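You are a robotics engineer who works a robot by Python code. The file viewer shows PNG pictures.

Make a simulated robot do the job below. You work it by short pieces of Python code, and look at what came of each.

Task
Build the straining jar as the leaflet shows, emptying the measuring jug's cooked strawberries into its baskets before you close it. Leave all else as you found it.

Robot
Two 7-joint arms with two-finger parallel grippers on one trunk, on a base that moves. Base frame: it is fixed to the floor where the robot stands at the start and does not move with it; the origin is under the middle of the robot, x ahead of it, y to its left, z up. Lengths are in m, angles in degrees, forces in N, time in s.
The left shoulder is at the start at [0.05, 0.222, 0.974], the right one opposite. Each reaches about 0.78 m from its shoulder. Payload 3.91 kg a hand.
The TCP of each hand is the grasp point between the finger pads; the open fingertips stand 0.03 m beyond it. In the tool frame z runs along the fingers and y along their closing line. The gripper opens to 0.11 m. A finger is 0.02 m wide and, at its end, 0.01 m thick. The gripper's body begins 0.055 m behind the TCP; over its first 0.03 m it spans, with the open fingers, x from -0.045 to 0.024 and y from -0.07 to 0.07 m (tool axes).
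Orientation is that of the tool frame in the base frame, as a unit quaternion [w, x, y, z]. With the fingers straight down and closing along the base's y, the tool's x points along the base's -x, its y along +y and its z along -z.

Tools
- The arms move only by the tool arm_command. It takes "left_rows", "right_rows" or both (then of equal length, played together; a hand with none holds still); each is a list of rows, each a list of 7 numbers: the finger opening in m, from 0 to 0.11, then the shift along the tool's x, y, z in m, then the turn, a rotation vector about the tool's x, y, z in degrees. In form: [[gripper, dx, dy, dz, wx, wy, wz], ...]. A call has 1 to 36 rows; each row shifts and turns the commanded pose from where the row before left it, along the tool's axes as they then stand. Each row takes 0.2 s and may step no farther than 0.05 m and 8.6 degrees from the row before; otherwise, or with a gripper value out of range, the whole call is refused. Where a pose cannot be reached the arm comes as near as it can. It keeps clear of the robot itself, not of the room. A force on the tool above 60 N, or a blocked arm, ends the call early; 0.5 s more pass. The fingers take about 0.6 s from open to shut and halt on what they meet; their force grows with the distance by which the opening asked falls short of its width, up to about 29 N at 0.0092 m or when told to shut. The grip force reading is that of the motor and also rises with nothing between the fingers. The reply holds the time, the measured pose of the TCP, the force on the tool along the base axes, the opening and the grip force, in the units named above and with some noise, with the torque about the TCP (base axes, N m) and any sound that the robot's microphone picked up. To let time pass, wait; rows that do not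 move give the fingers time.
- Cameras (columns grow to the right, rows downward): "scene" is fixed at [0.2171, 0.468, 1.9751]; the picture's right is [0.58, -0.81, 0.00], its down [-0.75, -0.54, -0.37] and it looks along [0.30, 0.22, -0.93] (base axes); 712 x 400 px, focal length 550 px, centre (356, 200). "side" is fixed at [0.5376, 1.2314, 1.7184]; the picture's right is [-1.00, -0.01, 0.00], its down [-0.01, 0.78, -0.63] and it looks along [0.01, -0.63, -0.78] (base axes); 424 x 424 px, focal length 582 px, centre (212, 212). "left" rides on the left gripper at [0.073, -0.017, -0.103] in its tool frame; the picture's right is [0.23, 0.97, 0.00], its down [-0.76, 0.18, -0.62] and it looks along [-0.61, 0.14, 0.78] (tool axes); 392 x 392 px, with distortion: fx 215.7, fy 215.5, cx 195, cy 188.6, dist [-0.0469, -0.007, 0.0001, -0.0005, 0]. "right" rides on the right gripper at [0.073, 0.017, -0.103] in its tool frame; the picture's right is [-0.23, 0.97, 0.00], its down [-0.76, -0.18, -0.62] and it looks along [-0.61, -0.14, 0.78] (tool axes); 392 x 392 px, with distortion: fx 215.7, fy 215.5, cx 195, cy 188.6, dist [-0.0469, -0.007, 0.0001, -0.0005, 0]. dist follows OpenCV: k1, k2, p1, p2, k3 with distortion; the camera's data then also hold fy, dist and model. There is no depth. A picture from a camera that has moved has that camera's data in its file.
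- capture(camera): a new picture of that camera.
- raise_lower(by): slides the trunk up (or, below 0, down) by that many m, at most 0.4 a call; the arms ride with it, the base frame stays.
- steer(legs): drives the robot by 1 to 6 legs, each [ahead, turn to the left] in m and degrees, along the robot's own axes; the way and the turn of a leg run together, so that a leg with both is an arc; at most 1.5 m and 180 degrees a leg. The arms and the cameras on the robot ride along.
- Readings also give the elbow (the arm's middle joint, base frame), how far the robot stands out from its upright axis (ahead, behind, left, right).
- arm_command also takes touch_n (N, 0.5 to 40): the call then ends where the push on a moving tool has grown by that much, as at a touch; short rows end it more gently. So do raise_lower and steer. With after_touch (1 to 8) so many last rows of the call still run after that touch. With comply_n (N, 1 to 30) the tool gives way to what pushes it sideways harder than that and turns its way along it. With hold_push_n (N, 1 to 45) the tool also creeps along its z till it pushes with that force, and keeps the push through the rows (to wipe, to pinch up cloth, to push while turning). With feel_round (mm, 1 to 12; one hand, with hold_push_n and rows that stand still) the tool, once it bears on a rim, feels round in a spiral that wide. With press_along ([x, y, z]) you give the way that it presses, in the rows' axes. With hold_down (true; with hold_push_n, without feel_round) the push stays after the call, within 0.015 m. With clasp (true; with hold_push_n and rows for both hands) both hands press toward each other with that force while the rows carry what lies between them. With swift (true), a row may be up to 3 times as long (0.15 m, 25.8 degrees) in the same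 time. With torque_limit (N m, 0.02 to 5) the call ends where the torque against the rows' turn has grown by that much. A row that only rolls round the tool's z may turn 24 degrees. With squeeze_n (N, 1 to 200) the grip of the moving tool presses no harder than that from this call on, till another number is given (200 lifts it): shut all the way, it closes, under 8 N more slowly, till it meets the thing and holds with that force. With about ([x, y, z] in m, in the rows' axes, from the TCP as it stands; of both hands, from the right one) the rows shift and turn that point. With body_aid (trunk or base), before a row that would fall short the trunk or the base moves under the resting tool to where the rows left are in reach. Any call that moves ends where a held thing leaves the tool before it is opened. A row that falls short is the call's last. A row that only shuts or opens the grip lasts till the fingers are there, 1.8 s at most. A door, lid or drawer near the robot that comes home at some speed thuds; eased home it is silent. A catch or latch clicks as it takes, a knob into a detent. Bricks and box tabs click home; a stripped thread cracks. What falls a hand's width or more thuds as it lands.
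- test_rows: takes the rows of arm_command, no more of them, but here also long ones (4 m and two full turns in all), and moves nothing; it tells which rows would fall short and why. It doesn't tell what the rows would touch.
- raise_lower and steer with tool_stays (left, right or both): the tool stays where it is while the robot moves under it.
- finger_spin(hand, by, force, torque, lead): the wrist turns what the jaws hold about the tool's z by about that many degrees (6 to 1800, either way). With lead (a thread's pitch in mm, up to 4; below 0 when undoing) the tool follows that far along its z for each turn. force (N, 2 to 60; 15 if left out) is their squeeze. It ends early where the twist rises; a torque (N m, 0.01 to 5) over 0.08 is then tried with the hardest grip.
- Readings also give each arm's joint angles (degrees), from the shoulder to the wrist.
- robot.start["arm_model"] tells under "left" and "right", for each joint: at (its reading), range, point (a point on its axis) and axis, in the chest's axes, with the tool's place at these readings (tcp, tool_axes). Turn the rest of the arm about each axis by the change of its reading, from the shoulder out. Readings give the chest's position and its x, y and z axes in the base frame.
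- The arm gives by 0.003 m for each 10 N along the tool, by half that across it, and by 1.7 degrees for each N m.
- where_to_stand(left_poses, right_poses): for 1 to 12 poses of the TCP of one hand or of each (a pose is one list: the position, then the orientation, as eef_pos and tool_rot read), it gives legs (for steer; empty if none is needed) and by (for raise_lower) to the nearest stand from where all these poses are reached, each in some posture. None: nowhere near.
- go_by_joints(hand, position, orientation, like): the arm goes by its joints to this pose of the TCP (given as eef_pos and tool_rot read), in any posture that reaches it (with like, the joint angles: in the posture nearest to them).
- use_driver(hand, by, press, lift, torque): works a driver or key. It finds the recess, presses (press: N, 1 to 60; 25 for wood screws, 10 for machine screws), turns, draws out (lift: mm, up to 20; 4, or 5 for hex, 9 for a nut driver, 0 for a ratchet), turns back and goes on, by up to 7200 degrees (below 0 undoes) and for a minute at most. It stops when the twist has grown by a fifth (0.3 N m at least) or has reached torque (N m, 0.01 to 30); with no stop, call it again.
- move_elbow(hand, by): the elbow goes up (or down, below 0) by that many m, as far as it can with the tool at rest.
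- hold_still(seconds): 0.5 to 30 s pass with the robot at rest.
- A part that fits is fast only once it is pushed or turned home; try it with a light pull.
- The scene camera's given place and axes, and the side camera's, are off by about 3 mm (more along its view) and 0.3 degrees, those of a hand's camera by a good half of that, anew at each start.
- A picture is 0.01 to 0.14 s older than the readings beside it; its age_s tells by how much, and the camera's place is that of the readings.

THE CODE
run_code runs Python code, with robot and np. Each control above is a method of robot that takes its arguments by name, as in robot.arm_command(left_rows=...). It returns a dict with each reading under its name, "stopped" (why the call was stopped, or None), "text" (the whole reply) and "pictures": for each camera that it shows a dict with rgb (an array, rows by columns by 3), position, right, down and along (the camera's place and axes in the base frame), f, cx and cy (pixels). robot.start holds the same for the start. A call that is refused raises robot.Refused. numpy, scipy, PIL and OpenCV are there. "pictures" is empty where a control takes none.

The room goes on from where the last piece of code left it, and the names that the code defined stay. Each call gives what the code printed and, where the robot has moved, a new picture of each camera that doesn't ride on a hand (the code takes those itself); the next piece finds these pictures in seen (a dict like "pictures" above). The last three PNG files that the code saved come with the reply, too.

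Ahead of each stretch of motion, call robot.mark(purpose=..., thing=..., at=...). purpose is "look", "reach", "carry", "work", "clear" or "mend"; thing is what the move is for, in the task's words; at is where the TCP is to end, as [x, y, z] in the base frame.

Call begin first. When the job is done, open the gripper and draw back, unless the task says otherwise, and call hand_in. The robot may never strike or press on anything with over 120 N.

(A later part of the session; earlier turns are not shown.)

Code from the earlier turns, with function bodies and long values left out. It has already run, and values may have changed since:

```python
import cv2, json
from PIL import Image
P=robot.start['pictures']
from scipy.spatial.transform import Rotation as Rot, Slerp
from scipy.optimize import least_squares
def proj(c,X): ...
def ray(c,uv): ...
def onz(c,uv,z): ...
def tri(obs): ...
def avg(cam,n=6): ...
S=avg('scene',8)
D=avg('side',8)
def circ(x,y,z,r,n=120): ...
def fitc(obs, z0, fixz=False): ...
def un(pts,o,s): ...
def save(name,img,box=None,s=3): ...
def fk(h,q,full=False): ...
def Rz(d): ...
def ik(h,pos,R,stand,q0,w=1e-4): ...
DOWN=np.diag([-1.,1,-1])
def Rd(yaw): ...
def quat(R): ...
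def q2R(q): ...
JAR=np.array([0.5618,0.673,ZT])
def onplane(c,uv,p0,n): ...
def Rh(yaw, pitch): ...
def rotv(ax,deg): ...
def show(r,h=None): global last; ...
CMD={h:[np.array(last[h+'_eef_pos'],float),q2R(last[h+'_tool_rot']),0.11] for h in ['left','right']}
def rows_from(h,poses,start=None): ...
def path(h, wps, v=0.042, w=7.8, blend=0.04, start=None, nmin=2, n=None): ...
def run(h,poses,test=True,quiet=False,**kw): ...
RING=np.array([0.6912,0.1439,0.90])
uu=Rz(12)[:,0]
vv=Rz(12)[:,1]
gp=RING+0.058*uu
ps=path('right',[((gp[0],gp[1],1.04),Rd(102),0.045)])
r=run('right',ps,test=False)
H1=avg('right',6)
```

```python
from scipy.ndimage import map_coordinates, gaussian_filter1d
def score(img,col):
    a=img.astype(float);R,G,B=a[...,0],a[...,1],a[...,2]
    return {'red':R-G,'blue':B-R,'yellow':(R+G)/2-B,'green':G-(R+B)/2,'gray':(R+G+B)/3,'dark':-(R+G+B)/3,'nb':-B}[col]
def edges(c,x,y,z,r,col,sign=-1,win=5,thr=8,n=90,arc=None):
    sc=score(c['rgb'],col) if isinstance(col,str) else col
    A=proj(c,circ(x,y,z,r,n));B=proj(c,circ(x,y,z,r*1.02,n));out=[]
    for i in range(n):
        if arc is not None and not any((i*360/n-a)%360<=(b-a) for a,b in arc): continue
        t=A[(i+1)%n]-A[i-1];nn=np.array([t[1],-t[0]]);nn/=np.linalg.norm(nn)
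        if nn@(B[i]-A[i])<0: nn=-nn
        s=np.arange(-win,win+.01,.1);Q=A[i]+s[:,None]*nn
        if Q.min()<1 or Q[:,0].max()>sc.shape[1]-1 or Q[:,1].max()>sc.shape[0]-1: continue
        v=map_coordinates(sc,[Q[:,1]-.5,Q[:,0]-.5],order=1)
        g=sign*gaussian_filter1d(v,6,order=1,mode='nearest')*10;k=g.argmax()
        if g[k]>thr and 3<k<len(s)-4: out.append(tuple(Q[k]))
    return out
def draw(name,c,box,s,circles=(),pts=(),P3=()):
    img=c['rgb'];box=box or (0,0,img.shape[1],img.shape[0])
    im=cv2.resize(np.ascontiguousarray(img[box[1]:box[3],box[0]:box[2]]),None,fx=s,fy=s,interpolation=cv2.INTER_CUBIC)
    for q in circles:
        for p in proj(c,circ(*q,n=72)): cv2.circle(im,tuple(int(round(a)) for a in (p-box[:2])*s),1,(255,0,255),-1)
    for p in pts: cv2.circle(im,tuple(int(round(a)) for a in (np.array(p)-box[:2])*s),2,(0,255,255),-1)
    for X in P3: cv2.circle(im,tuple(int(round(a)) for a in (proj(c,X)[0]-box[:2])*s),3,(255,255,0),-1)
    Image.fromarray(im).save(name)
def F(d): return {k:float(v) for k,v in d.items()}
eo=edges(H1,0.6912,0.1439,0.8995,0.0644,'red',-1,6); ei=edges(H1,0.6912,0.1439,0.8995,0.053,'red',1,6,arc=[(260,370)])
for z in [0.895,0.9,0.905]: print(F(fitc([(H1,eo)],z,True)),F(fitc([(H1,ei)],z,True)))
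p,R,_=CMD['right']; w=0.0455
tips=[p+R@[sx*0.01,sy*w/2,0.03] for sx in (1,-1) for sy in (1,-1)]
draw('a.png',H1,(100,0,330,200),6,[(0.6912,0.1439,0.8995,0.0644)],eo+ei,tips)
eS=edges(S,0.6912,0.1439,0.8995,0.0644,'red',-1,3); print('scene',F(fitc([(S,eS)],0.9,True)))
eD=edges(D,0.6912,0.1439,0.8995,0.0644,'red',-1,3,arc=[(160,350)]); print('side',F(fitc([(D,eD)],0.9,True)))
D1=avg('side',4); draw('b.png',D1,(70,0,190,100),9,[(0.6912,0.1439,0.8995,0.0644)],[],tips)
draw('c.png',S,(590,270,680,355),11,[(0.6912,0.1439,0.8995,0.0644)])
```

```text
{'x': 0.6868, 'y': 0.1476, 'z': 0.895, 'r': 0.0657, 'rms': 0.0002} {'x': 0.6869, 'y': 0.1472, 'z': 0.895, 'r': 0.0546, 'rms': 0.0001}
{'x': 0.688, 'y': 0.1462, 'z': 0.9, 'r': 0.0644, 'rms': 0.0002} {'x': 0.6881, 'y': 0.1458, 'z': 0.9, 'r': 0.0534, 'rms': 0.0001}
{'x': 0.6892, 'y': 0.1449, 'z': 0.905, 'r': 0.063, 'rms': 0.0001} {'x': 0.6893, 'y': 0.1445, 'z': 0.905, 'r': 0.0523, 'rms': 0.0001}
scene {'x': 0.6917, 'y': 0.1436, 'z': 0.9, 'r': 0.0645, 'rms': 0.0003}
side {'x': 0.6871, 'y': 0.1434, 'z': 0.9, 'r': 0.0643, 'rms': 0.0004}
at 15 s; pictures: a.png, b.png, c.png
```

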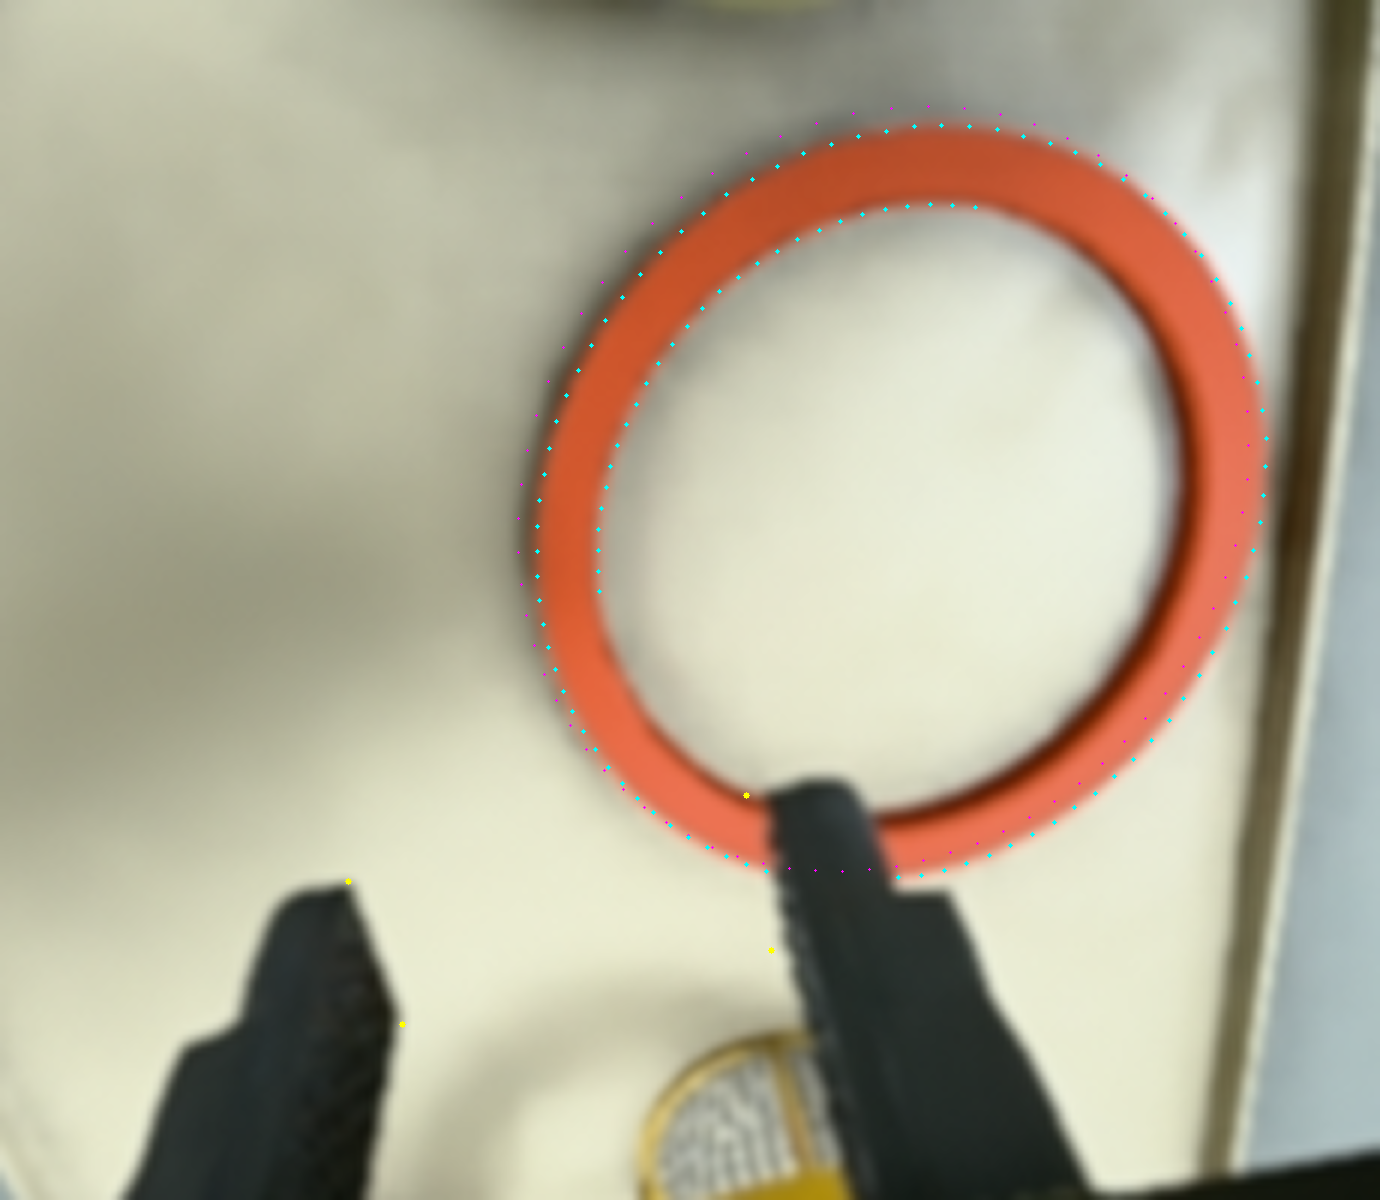

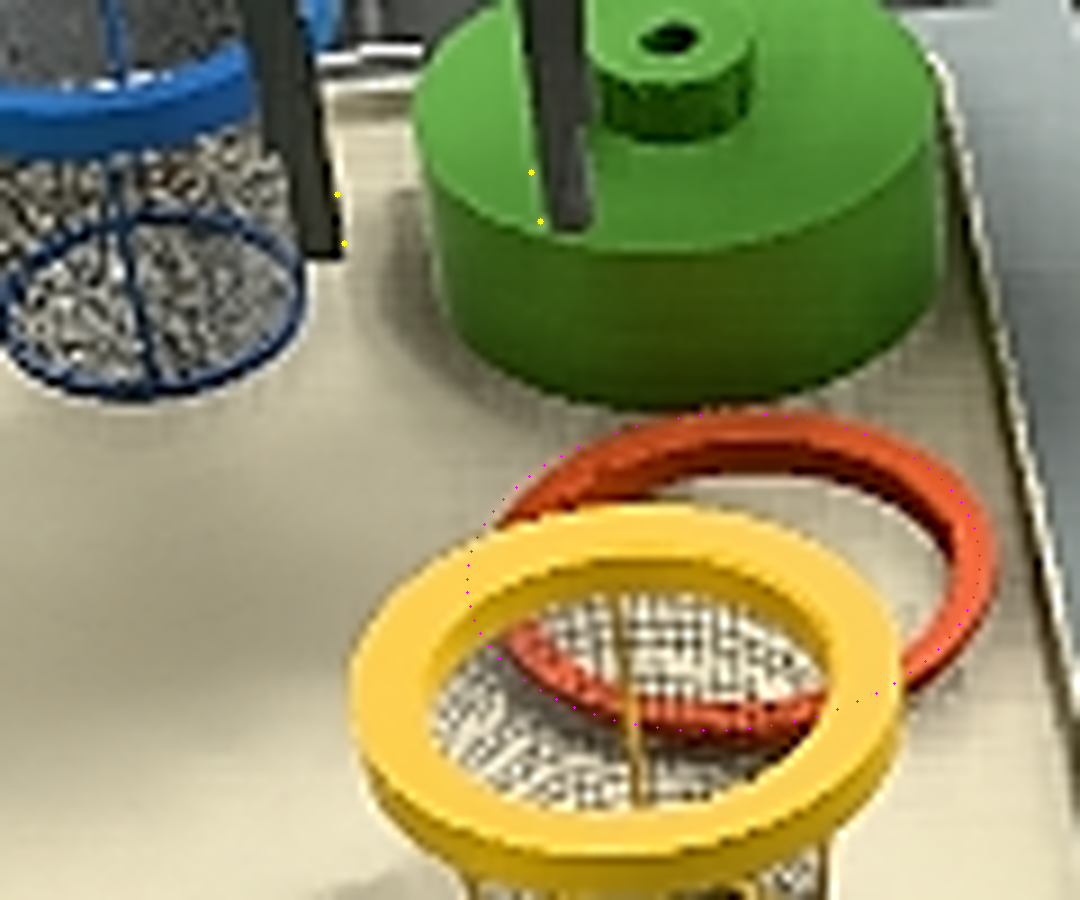

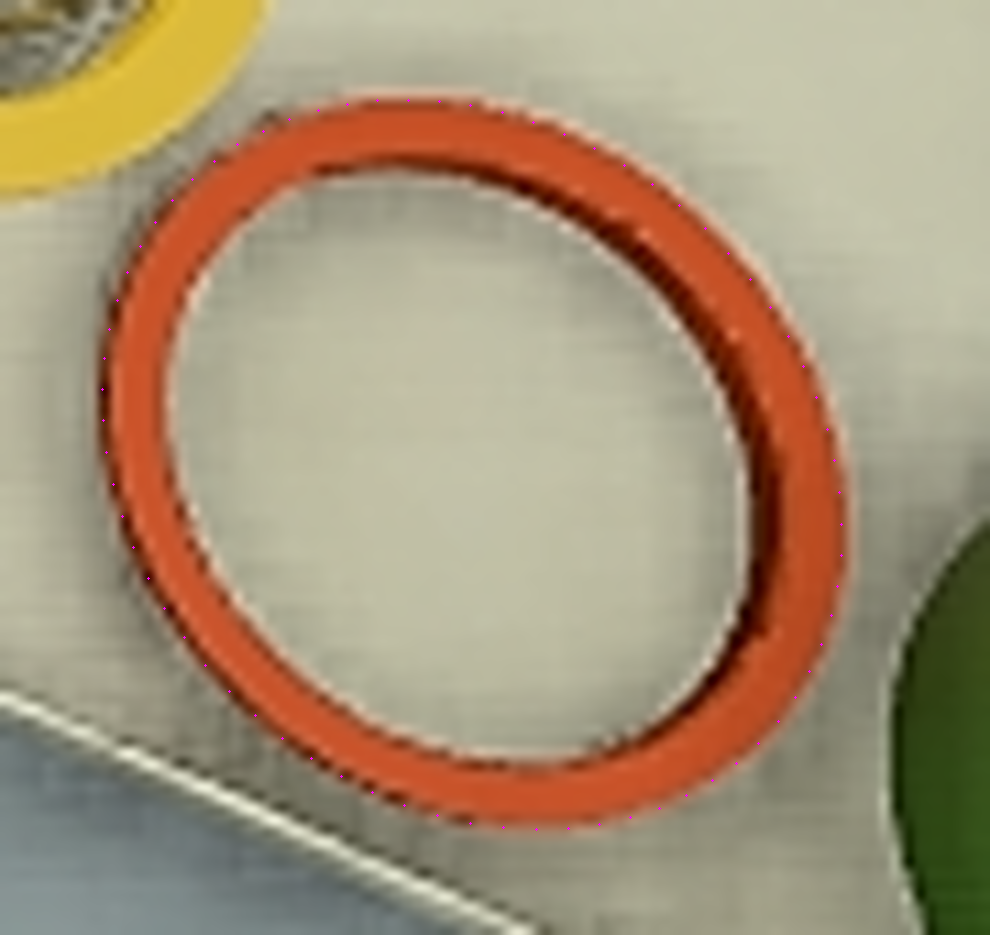

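```python
RING=np.array([0.689,0.1455,0.902]); gp=RING+0.058*uu
r=run('right',path('right',[((gp[0],gp[1],0.95),Rd(102),0.034)],v=0.03))
H2=avg('right',8)
eo2=edges(H2,0.6885,0.1455,0.902,0.0638,'red',-1,7)
for z in [0.895,0.9,0.905]: print(F(fitc([(H2,eo2)],z,True)))
print(F(fitc([(H1,eo),(H2,eo2)],0.9)))
p,R,_=CMD['right']; w=r['right_gripper_width']
tips=[p+R@[sx*0.01,sy*w/2,0.03] for sx in (1,-1) for sy in (1,-1)]
draw('a.png',H2,(100,0,392,240),5,[],eo2,tips)
print(R.T@(H2['position']-p))
```

```text
test: every row is in reach
t 16.6 stop None {'eef_pos': [0.7464, 0.1581, 0.9462], 'tool_rot': [0.001, 0.778, -0.628, 0.001], 'ft_force': [-0.5, -0.4, 0.2], 'torque': [0.02, 0.0, 0.04], 'gripper_width': 0.0346, 'grasp_force': 0.0, 'joint angles': [105.5, 87.1, -113.1, 86.0, 91.3, -82.6, -69.4], 'elbow': [0.4933, 0.0216, 1.1761]}
    right joints allow a turn about the tool's z of [240.0, -100.0]
   cmd [0.7457 0.1576 0.95  ] rows 5
{'x': 0.6845, 'y': 0.1482, 'z': 0.895, 'r': 0.0669, 'rms': 0.0007}
{'x': 0.6864, 'y': 0.1462, 'z': 0.9, 'r': 0.0648, 'rms': 0.0007}
{'x': 0.6884, 'y': 0.1442, 'z': 0.905, 'r': 0.0626, 'rms': 0.0007}
{'x': 0.6886, 'y': 0.1448, 'z': 0.9043, 'r': 0.0631, 'rms': 0.0007}
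[ 0.0714  0.016  -0.1013]
at 17 s; pictures: scene, side, a.png
```

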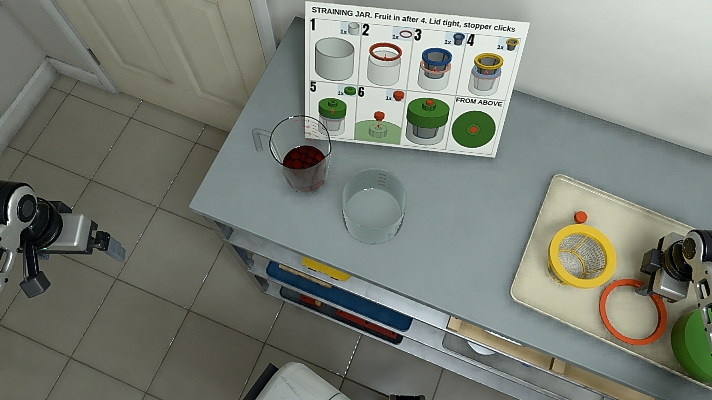

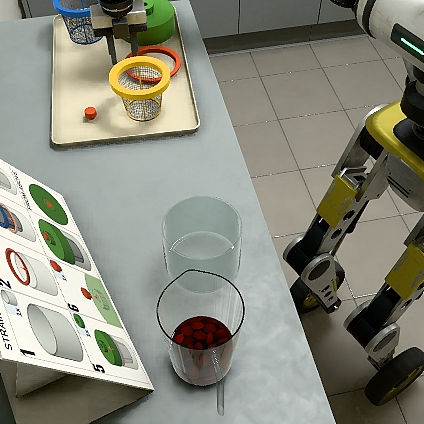

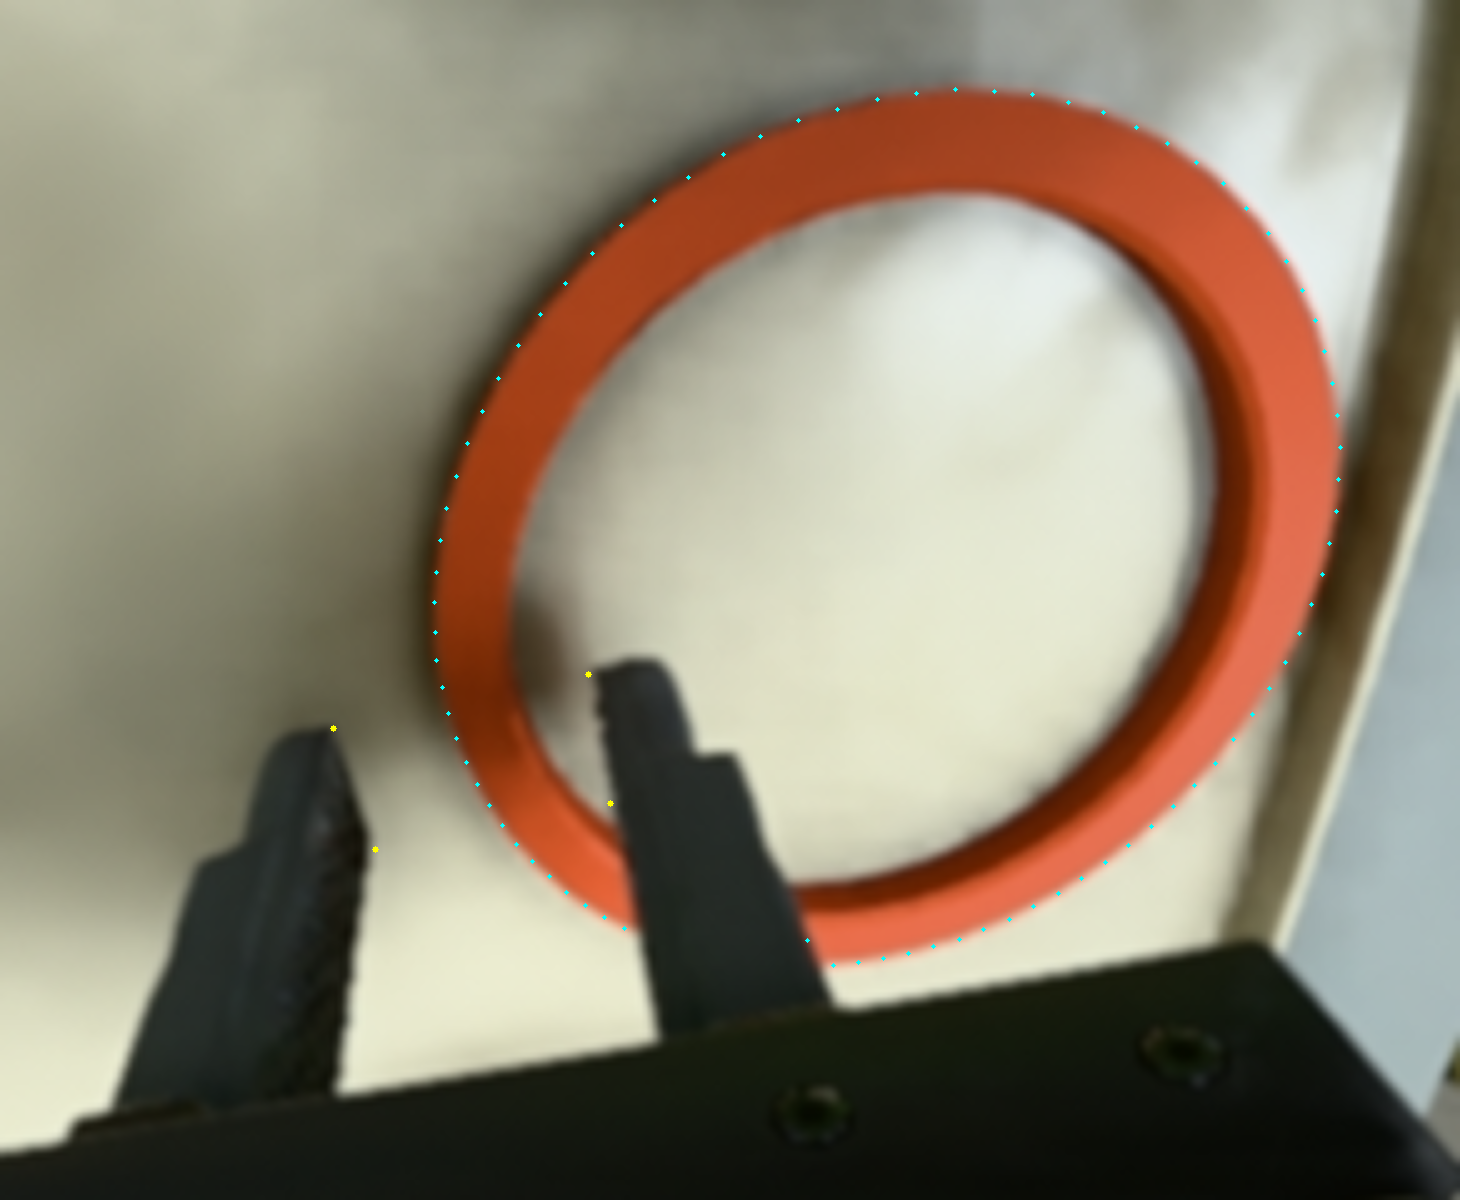

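```python
MOUNT={'right':(np.array([0.073,0.017,-0.103]),np.array([[-0.227,0.974,0],[-0.7614,-0.1775,-0.6235],[-0.6072,-0.1415,0.7818]])),
       'left':(np.array([0.073,-0.017,-0.103]),np.array([[0.227,0.974,0],[-0.7614,0.1775,-0.6235],[-0.6072,0.1415,0.7818]]))}
def toolpose(h,c):
    t,M=MOUNT[h]; W=np.stack([c['right'],c['down'],c['along']],1)
    U,_,Vt=np.linalg.svd(W@M); R=U@Vt
    return c['position']-R@t,R
cs=[robot.capture(camera='right') for i in range(6)]
print(cs[0].keys())
for c in cs:
    p,R=toolpose('right',c['pictures']['right']); print(p,np.degrees(Rot.from_matrix(R@Rd(102).T).as_rotvec()))
for c in [H1,H2,P['right']]:
    p,R=toolpose('right',c); print(p,np.degrees(Rot.from_matrix(R@Rd(102).T).as_rotvec()))
```

```text
dict_keys(['stopped', 'text', 'taken', 'pictures'])
[0.7458 0.1592 0.9482] [-0.1062  0.1183  0.2467]
[0.7458 0.1592 0.9482] [-0.1062  0.1183  0.2467]
[0.7458 0.1592 0.9482] [-0.1062  0.1183  0.2467]
[0.7458 0.1592 0.9482] [-0.1062  0.1183  0.2467]
[0.7458 0.1592 0.9482] [-0.1062  0.1183  0.2467]
[0.7458 0.1592 0.9482] [-0.1062  0.1183  0.2467]
[0.7474 0.1574 1.0391] [ 0.1298  0.2785 -0.0037]
[0.7458 0.1592 0.9482] [-0.1062  0.1183  0.2467]
[0.3353 0.0671 1.1591] [   0.0538    0.0585 -102.0027]
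at 17 s; pictures: none, as the robot has not moved
```

```python
def sync(h,r,k=0.65):
    c=robot.capture(camera=h)['pictures'][h]; pc,Rc=toolpose(h,c)
    pm=(pc+np.array(r[h+'_eef_pos']))/2
    Rm=Rot.from_matrix([Rc,q2R(r[h+'_tool_rot'])]).mean().as_matrix()
    CMD[h][0]=(1-k)*CMD[h][0]+k*pm
    CMD[h][1]=Rot.from_matrix([CMD[h][1],Rm]).mean([1-k+1e-9,k]).as_matrix()
    return pm,Rm
def run(h,poses,test=True,k=0.65,**kw):
    rows=rows_from(h,poses)
    if test:
        t=robot.test_rows(**{h+'_rows':rows})
        if 'every row is in reach' not in t['text']:
            raise Exception(t['text'])
    r=robot.arm_command(**{h+'_rows':rows},**kw)
    CMD[h]=[np.array(poses[-1][0]),poses[-1][1],poses[-1][2]]
    pm,Rm=sync(h,r,1.0 if r['stopped'] else k)
    show(r,h); print('   aim',np.array(poses[-1][0]),'meas',pm,'rot err',np.degrees(Rot.from_matrix(Rm@poses[-1][1].T).as_rotvec()).round(2),'rows',len(rows))
    return r
def still(h,g,n=1): return [(CMD[h][0],CMD[h][1],g)]*n
sync('right',last)
tgt=CMD['right'][0]-0.0017*uu-0.0015*vv+[0,0,-0.0215]
robot.mark(purpose='reach',thing='red ring',at=list(tgt))
r=run('right',path('right',[(tgt,Rd(102),0.028)],v=0.008),touch_n=4)
if not r['stopped']:
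    r=run('right',still('right',0.0),squeeze_n=20)
H3=avg('right',4); save('a.png',H3['rgb'],(100,0,392,240),5)
```

```text
t 18.0 stop None {'eef_pos': [0.7434, 0.1563, 0.9284], 'tool_rot': [0.001, 0.777, -0.63, -0.001], 'ft_force': [0.7, 0.2, 0.3], 'torque': [0.01, -0.02, 0.02], 'gripper_width': 0.0286, 'grasp_force': 0.1, 'joint angles': [102.9, 87.0, -114.3, 85.7, 91.5, -78.8, -69.4], 'elbow': [0.4946, 0.0234, 1.1738]}
    right joints allow a turn about the tool's z of [240.0, -100.0]
   aim [0.7446 0.1564 0.9267] meas [0.7434 0.1566 0.9283] rot err [-0.05  0.12 -0.09] rows 5
t 19.4 stop None {'eef_pos': [0.7434, 0.1564, 0.9284], 'tool_rot': [0.0, 0.776, -0.631, 0.0], 'ft_force': [-0.2, -0.1, 0.4], 'mean force': [0.13, 0.12, -0.12], 'torque': [0.0, 0.02, 0.0], 'gripper_width': 0.0106, 'grasp_force': 17.8, 'joint angles': [102.9, 87.0, -114.2, 85.7, 91.5, -78.8, -69.3], 'elbow': [0.4976, 0.02, 1.1733]}
    left_mean force [0.06, 0.22, -0.24]
    right_mean force [0.13, 0.12, -0.12]
    right joints allow a turn about the tool's z of [240.0, -100.0]
   aim [0.7438 0.1565 0.9277] meas [0.7433 0.1567 0.9283] rot err [-0.01 -0.02 -0.14] rows 1
at 19 s; pictures: scene, side, a.png
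```

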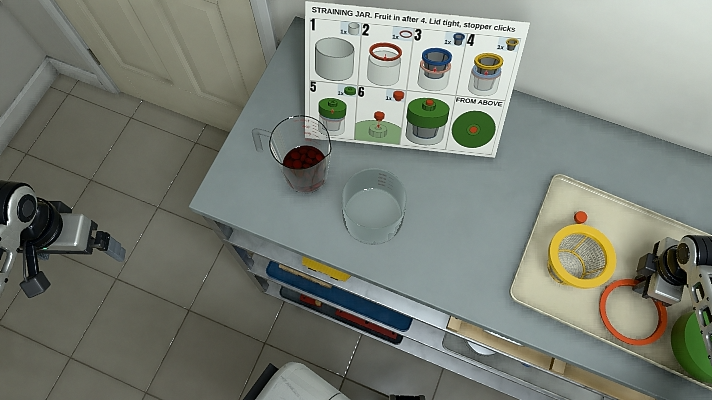

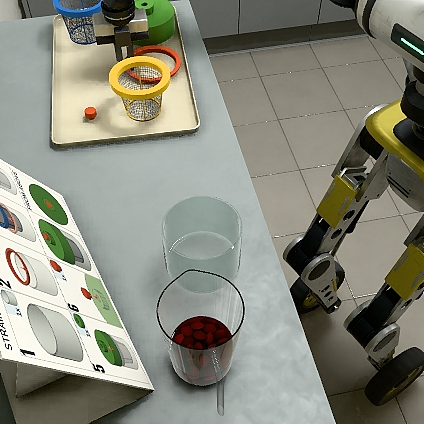

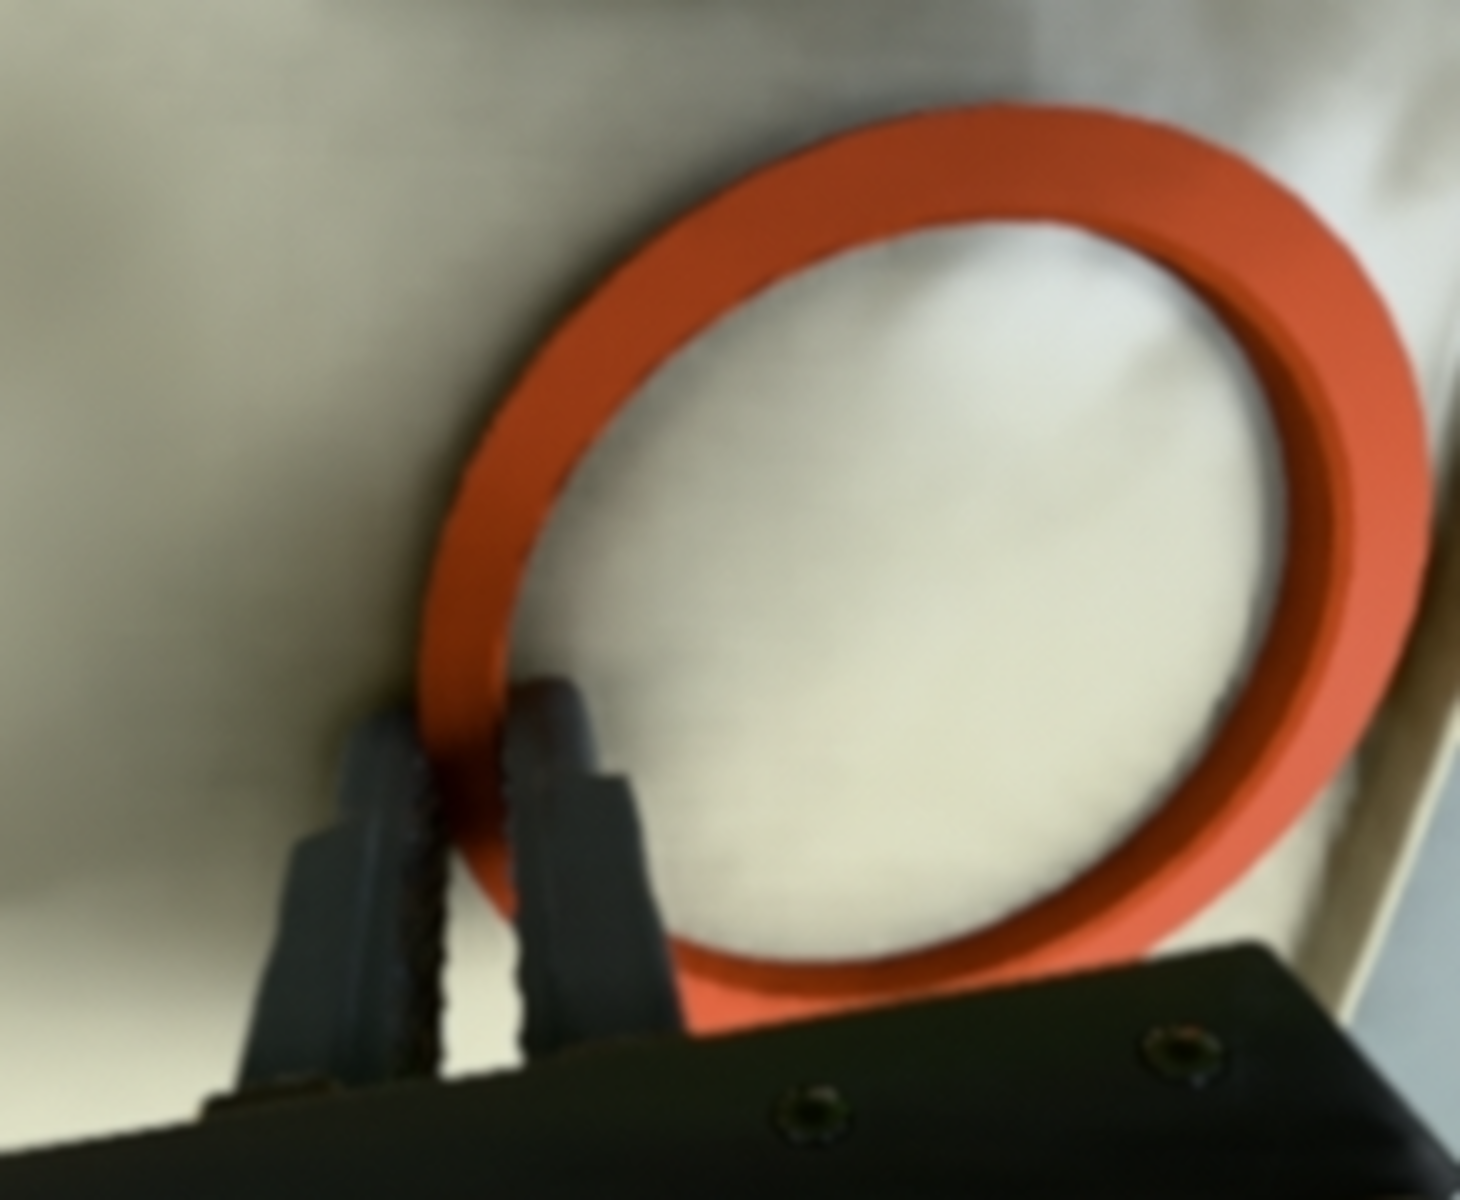

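```python
def tcam(h,c):
    # camera expressed in a hand frame with z up: axes = (-x_tool, y_tool, -z_tool)
    t,M=MOUNT[h]; d=dict(c); d['position']=DOWN@t; d['right'],d['down'],d['along']=[DOWN@m/np.linalg.norm(m) for m in M]; return d
def fit3(c,pts,q0,r):
    O=c['position'];Dd=np.array([ray(c,p) for p in pts])
    def f(q):
        n=np.array([q[3],q[4],1]);X=O+Dd*(((q[:3]-O)@n)/(Dd@n))[:,None]
        return np.linalg.norm(X-q[:3],axis=1)-r
    s=least_squares(f,[*q0,0,0],loss='cauchy',f_scale=0.0003)
    return s.x[:3],np.degrees(s.x[3:]),np.median(abs(s.fun))
T3=tcam('right',H3); e3=edges(T3,0,0.058,-0.026,0.064,'red',-1,7)
print(fit3(T3,e3,[0,0.058,-0.026],0.0638))
print(fit3(tcam('right',H2),eo2,[0,0.058,-0.046],0.0638))
jp=JAR+0.058*uu
robot.mark(purpose='carry',thing='red ring',at=[jp[0],jp[1],1.018])
p=CMD['right'][0]
r=run('right',path('right',[((p[0]-0.004,p[1],1.04),Rd(102),0)],v=0.03))
H4=avg('right',4);T4=tcam('right',H4); e4=edges(T4,0,0.058,-0.026,0.064,'red',-1,9)
print(fit3(T4,e4,[0,0.058,-0.026],0.0638))
draw('a.png',H4,(100,0,392,240),4,[],e3)
```

```text
(array([ 0.0001,  0.058 , -0.0257]), array([ 0.3124, -1.3367]), np.float64(0.0001299881504853856))
(array([-0.001 ,  0.0597, -0.0464]), array([-0.1635, -0.7033]), np.float64(8.6481403158159e-05))
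t 20.7 stop stopped in row 5 (right hand): the held thing left the tool; the commanded pose is now the measured one {'eef_pos': [0.7395, 0.155, 1.0235], 'tool_rot': [-0.003, 0.777, -0.63, 0.001], 'ft_force': [-0.1, -0.1, 0.0], 'torque': [-0.02, 0.02, -0.01], 'gripper_width': 0.0001, 'grasp_force': 12.7, 'joint angles': [110.0, 88.6, -103.2, 87.5, 90.1, -96.5, -68.9], 'elbow': [0.4872, 0.0179, 1.1806]}
    right joints allow a turn about the tool's z of [240.0, -100.0]
    stopped in row 5 (right hand) the held thing left the tool; the commanded pose is now the measured one
   aim [0.7395 0.1566 1.04  ] meas [0.74   0.1555 1.024 ] rot err [ 0.12 -0.31 -0.16] rows 6
(array([-0.001 ,  0.0517, -0.1208]), array([6.0206, 6.7533]), np.float64(0.00010942129522439198))
at 21 s; pictures: scene, side, a.png
```

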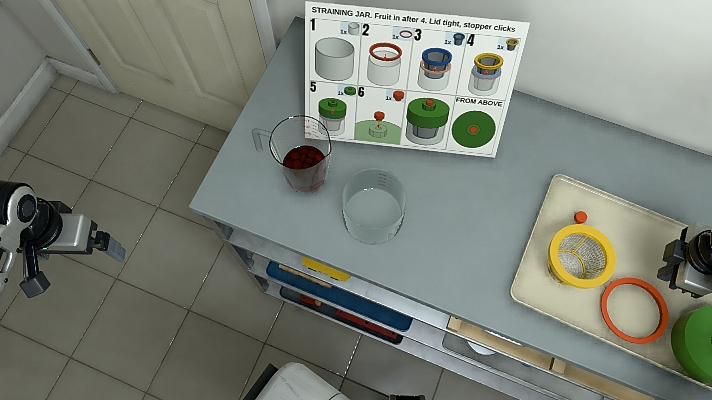

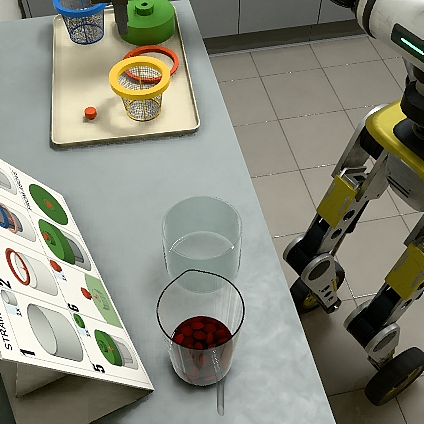

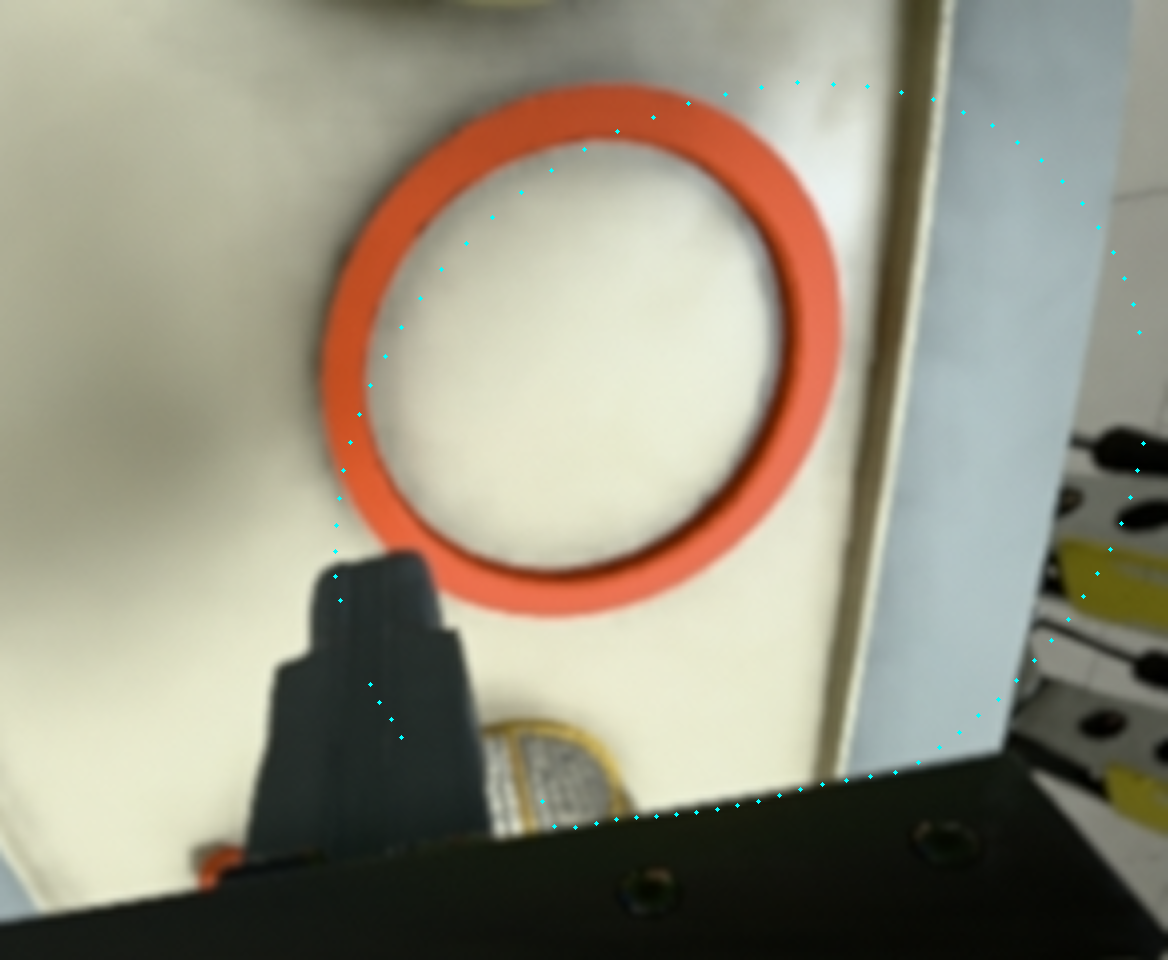

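```python
e=edges(H4,0.691,0.145,0.902,0.064,'red',-1,7); f=F(fitc([(H4,e)],0.902,True)); print(f)
RING=np.array([f['x'],f['y'],0.902]); gp=RING+0.058*uu
robot.mark(purpose='mend',thing='red ring',at=[gp[0],gp[1],0.922])
r=run('right',path('right',[((gp[0],gp[1],0.98),Rd(102),0.03),((gp[0],gp[1],0.932),Rd(102),0.03)],v=0.03))
ps=path('right',[((gp[0],gp[1],0.915),Rd(102),0.03)],v=0.002)
r=run('right',ps,touch_n=2.5)
H=avg('right',4);T=tcam('right',H); e=edges(T,0,0.058,-0.02,0.064,'red',-1,7,arc=[(50,250)])
print(fit3(T,e,[0,0.058,-0.02],0.0638))
draw('a.png',H,(100,0,392,240),4,[],e)
```

```text
{'x': 0.6905, 'y': 0.1452, 'z': 0.902, 'r': 0.0647, 'rms': 0.0008}
t 22.2 stop None {'eef_pos': [0.7474, 0.1569, 0.9308], 'tool_rot': [0.0, 0.776, -0.63, 0.0], 'ft_force': [-1.1, -0.3, 0.6], 'torque': [0.03, -0.03, 0.01], 'gripper_width': 0.0302, 'grasp_force': 0.1, 'joint angles': [98.4, 86.5, -109.1, 84.7, 91.5, -79.5, -69.7], 'elbow': [0.498, 0.0217, 1.1741]}
    right joints allow a turn about the tool's z of [240.0, -100.0]
   aim [0.7472 0.1573 0.932 ] meas [0.7471 0.1573 0.9316] rot err [ 0.    0.   -0.16] rows 5
t 24.1 stop stopped in row 7 (right hand): the force on the tool changed by as much as was asked; the commanded pose now lies on the row's line, as far along as the tool got {'eef_pos': [0.7477, 0.1568, 0.9232], 'tool_rot': [0.0, 0.776, -0.63, 0.0], 'ft_force': [-1.0, 0.2, -0.5], 'torque': [0.04, 0.03, 0.02], 'gripper_width': 0.0302, 'grasp_force': 0.1, 'joint angles': [97.5, 86.2, -109.3, 84.4, 91.6, -78.2, -69.8], 'elbow': [0.4987, 0.0256, 1.1711]}
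    right joints allow a turn about the tool's z of [240.0, -100.0]
    stopped in row 7 (right hand) the force on the tool changed by as much as was asked; the commanded pose now lies on the row's line, as far along as the tool got
   aim [0.7472 0.1573 0.915 ] meas [0.7474 0.1573 0.9242] rot err [-0.02 -0.01 -0.15] rows 11
(array([-0.0013,  0.0581, -0.0224]), array([ 0.0818, -1.276 ]), np.float64(3.337930996996641e-05))
at 24 s; pictures: scene, side, a.png
```

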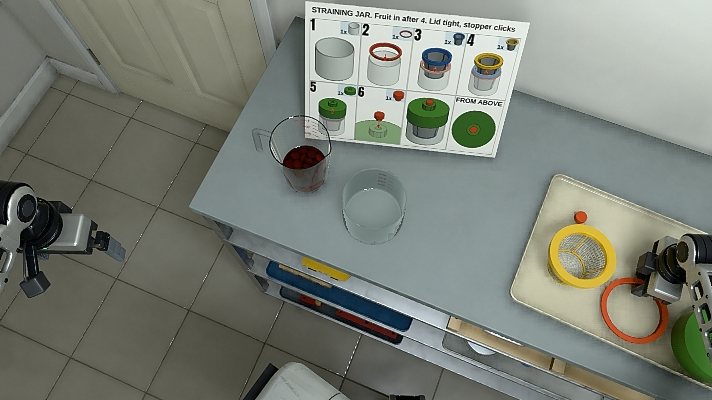

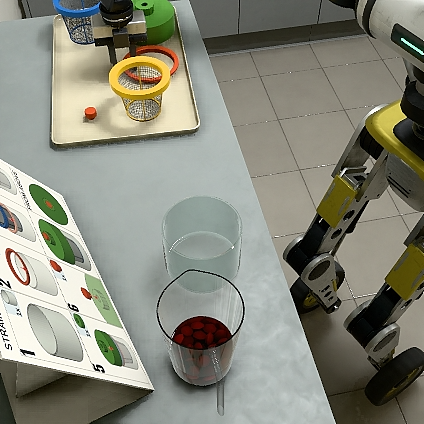

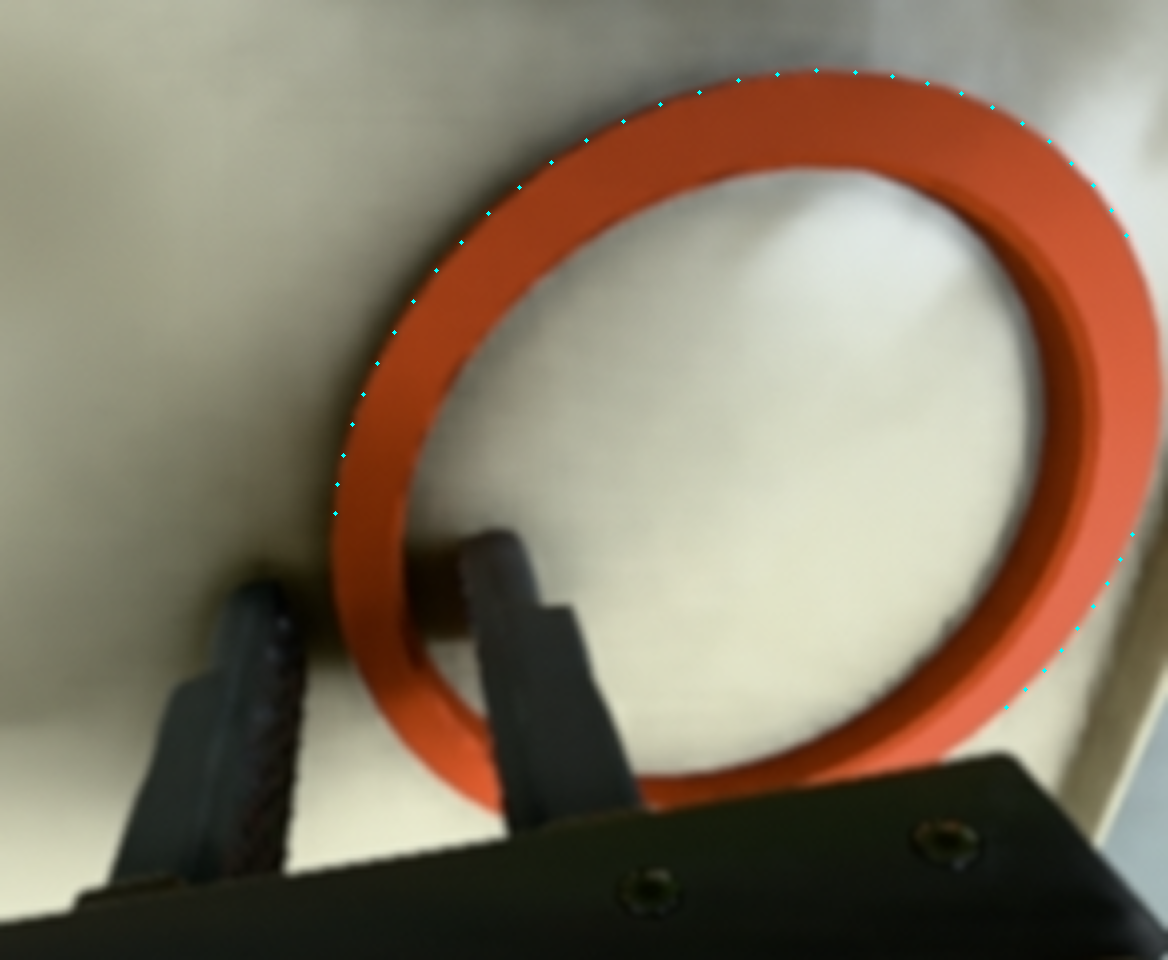

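```python
print('outer',F(fitc([(T,e)],-0.0224,True)))
ei=edges(T,-0.0013,0.0581,-0.024,0.053,'red',1,6,arc=[(150,240)])
for z in [-0.0224,-0.0244]: print('inner top',F(fitc([(T,ei)],z,True)), np.mean([np.hypot(*(onz(T,p,z)[:2]-[-0.0013,0.0581])) for p in ei]))
eb=edges(T,-0.0013,0.0581,-0.033,0.053,'red',1,6,arc=[(10,110)])
for z in [-0.030,-0.032,-0.034,-0.036]: print('inner bottom',z,np.array([np.hypot(*(onz(T,p,z)[:2]-[-0.0013,0.0581])) for p in eb])[::4])
draw('a.png',T,(100,0,392,240),5,[(-0.0013,0.0581,-0.0224,0.0638)],ei+eb)
```

```text
outer {'x': -0.0006, 'y': 0.0584, 'z': -0.0224, 'r': 0.0645, 'rms': 0.0001}
inner top {'x': -0.0022, 'y': 0.0579, 'z': -0.0224, 'r': 0.0525, 'rms': 0.0001} 0.053326360431804415
inner top {'x': -0.0011, 'y': 0.0586, 'z': -0.0244, 'r': 0.0533, 'rms': 0.0001} 0.05302732549035744
inner bottom -0.03 [0.0513 0.0512 0.0511 0.051  0.0513 0.0516 0.0521]
inner bottom -0.032 [0.0533 0.0532 0.053  0.0528 0.0529 0.0529 0.0531]
inner bottom -0.034 [0.0552 0.0552 0.055  0.0547 0.0546 0.0543 0.0541]
inner bottom -0.036 [0.0572 0.0572 0.057  0.0565 0.0562 0.0557 0.0552]
at 24 s; pictures: a.png
```

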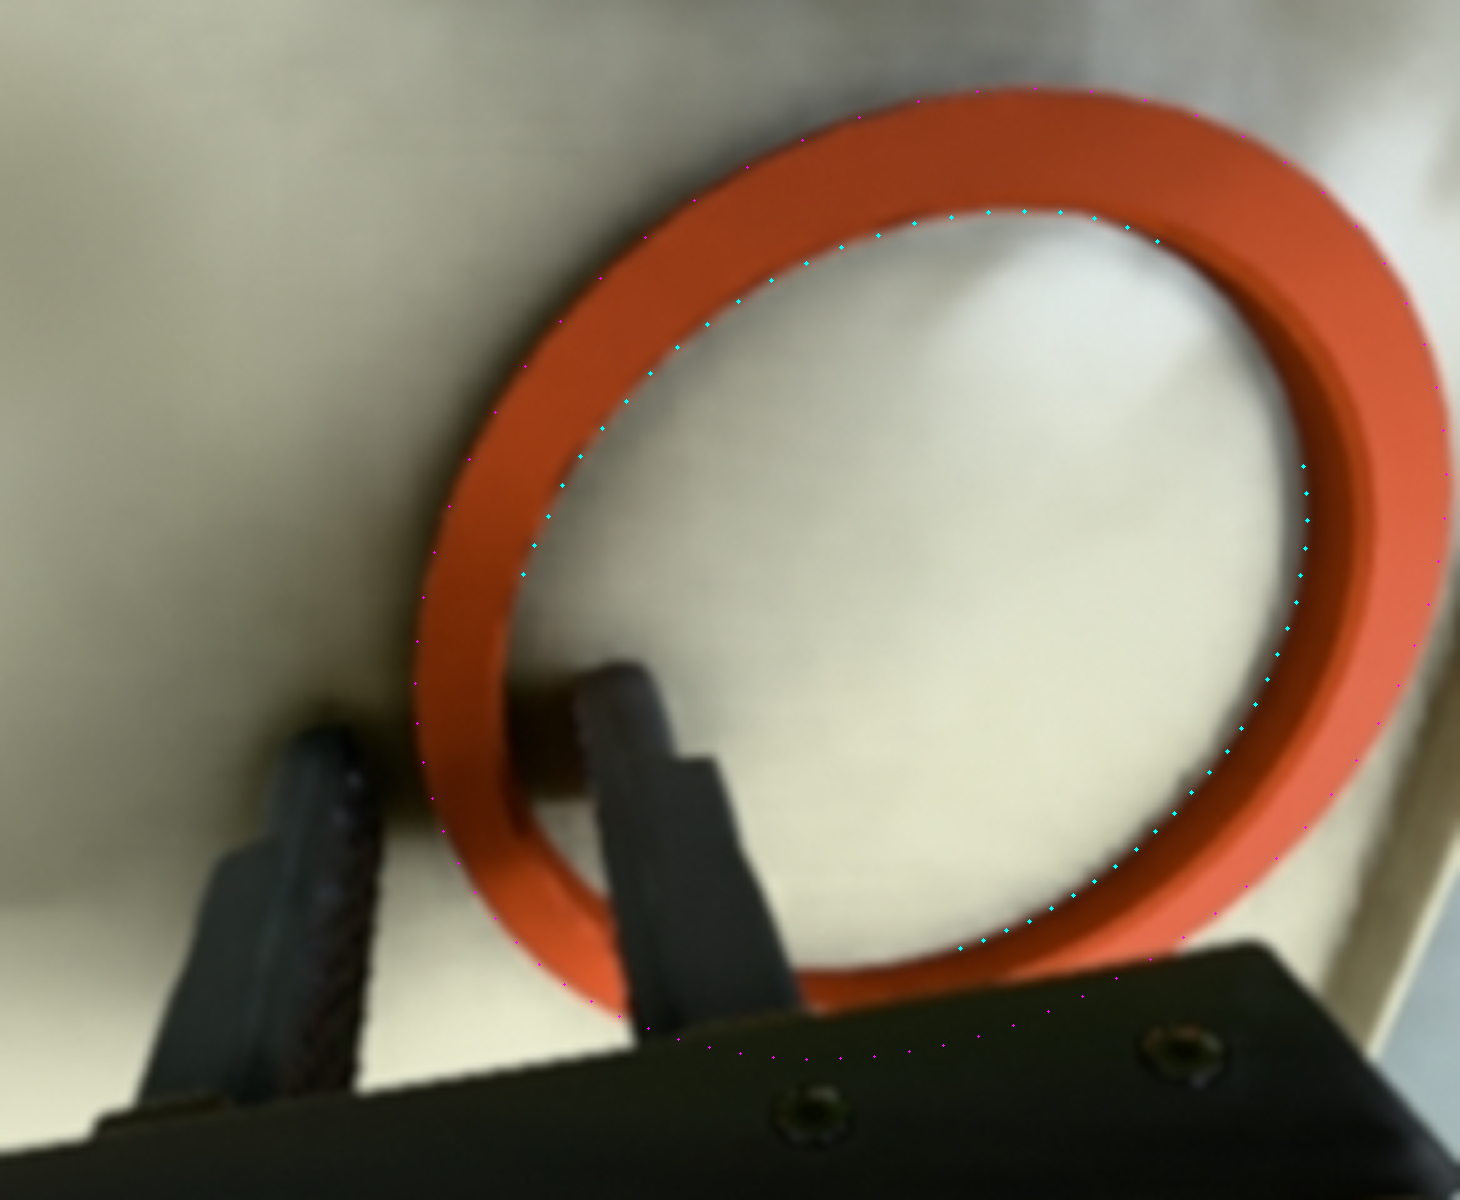

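```python
def ringpose(z=-0.021):
    H=avg('right',3);T=tcam('right',H); e=edges(T,0,0.058,z,0.063,'red',-1,10,arc=[(60,250)])
    return H,e,fit3(T,e,[0,0.058,z],0.063)
r=run('right',still('right',0.0),squeeze_n=13)
H,e0,f=ringpose(); print(f)
robot.mark(purpose='carry',thing='red ring',at=[jp[0],jp[1],1.018])
p=CMD['right'][0]
r=run('right',path('right',[(p+[0,0,0.02],Rd(102),0)],v=0.007))
H,e,f=ringpose(); print(f)
draw('a.png',H,(100,0,392,240),4,[],e0)
```

```text
t 25.4 stop None {'eef_pos': [0.7476, 0.1566, 0.9233], 'tool_rot': [0.0, 0.776, -0.63, 0.0], 'ft_force': [0.1, -0.8, 0.6], 'mean force': [-0.02, -0.01, 0.23], 'torque': [0.01, 0.06, 0.0], 'gripper_width': 0.0109, 'grasp_force': 12.9, 'joint angles': [97.5, 86.3, -109.3, 84.5, 91.6, -78.2, -69.8], 'elbow': [0.4987, 0.0256, 1.1711]}
    left_mean force [0.03, 0.04, -0.07]
    right_mean force [-0.02, -0.01, 0.23]
    right joints allow a turn about the tool's z of [240.0, -100.0]
   aim [0.7474 0.1573 0.9242] meas [0.7473 0.1571 0.9244] rot err [ 0.  0. -0.] rows 1
(array([-0.002 ,  0.0577, -0.021 ]), array([-0.0054, -1.3569]), np.float64(4.2812933310223955e-05))
t 26.9 stop None {'eef_pos': [0.7481, 0.1566, 0.9437], 'tool_rot': [0.0, 0.779, -0.626, 0.0], 'ft_force': [0.2, 0.2, -0.2], 'torque': [0.01, -0.02, 0.0], 'gripper_width': 0.0105, 'grasp_force': 12.7, 'joint angles': [99.1, 86.9, -107.2, 85.1, 91.1, -81.9, -70.1], 'elbow': [0.4957, 0.0265, 1.1717]}
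    right joints allow a turn about the tool's z of [240.0, -100.0]
   aim [0.7474 0.1572 0.9443] meas [0.7473 0.1571 0.9436] rot err [-0.   -0.09  0.44] rows 5
(array([-0.0019,  0.0578, -0.0213]), array([-0.233 , -1.7979]), np.float64(4.902747763390475e-05))
at 27 s; pictures: scene, side, a.png
```

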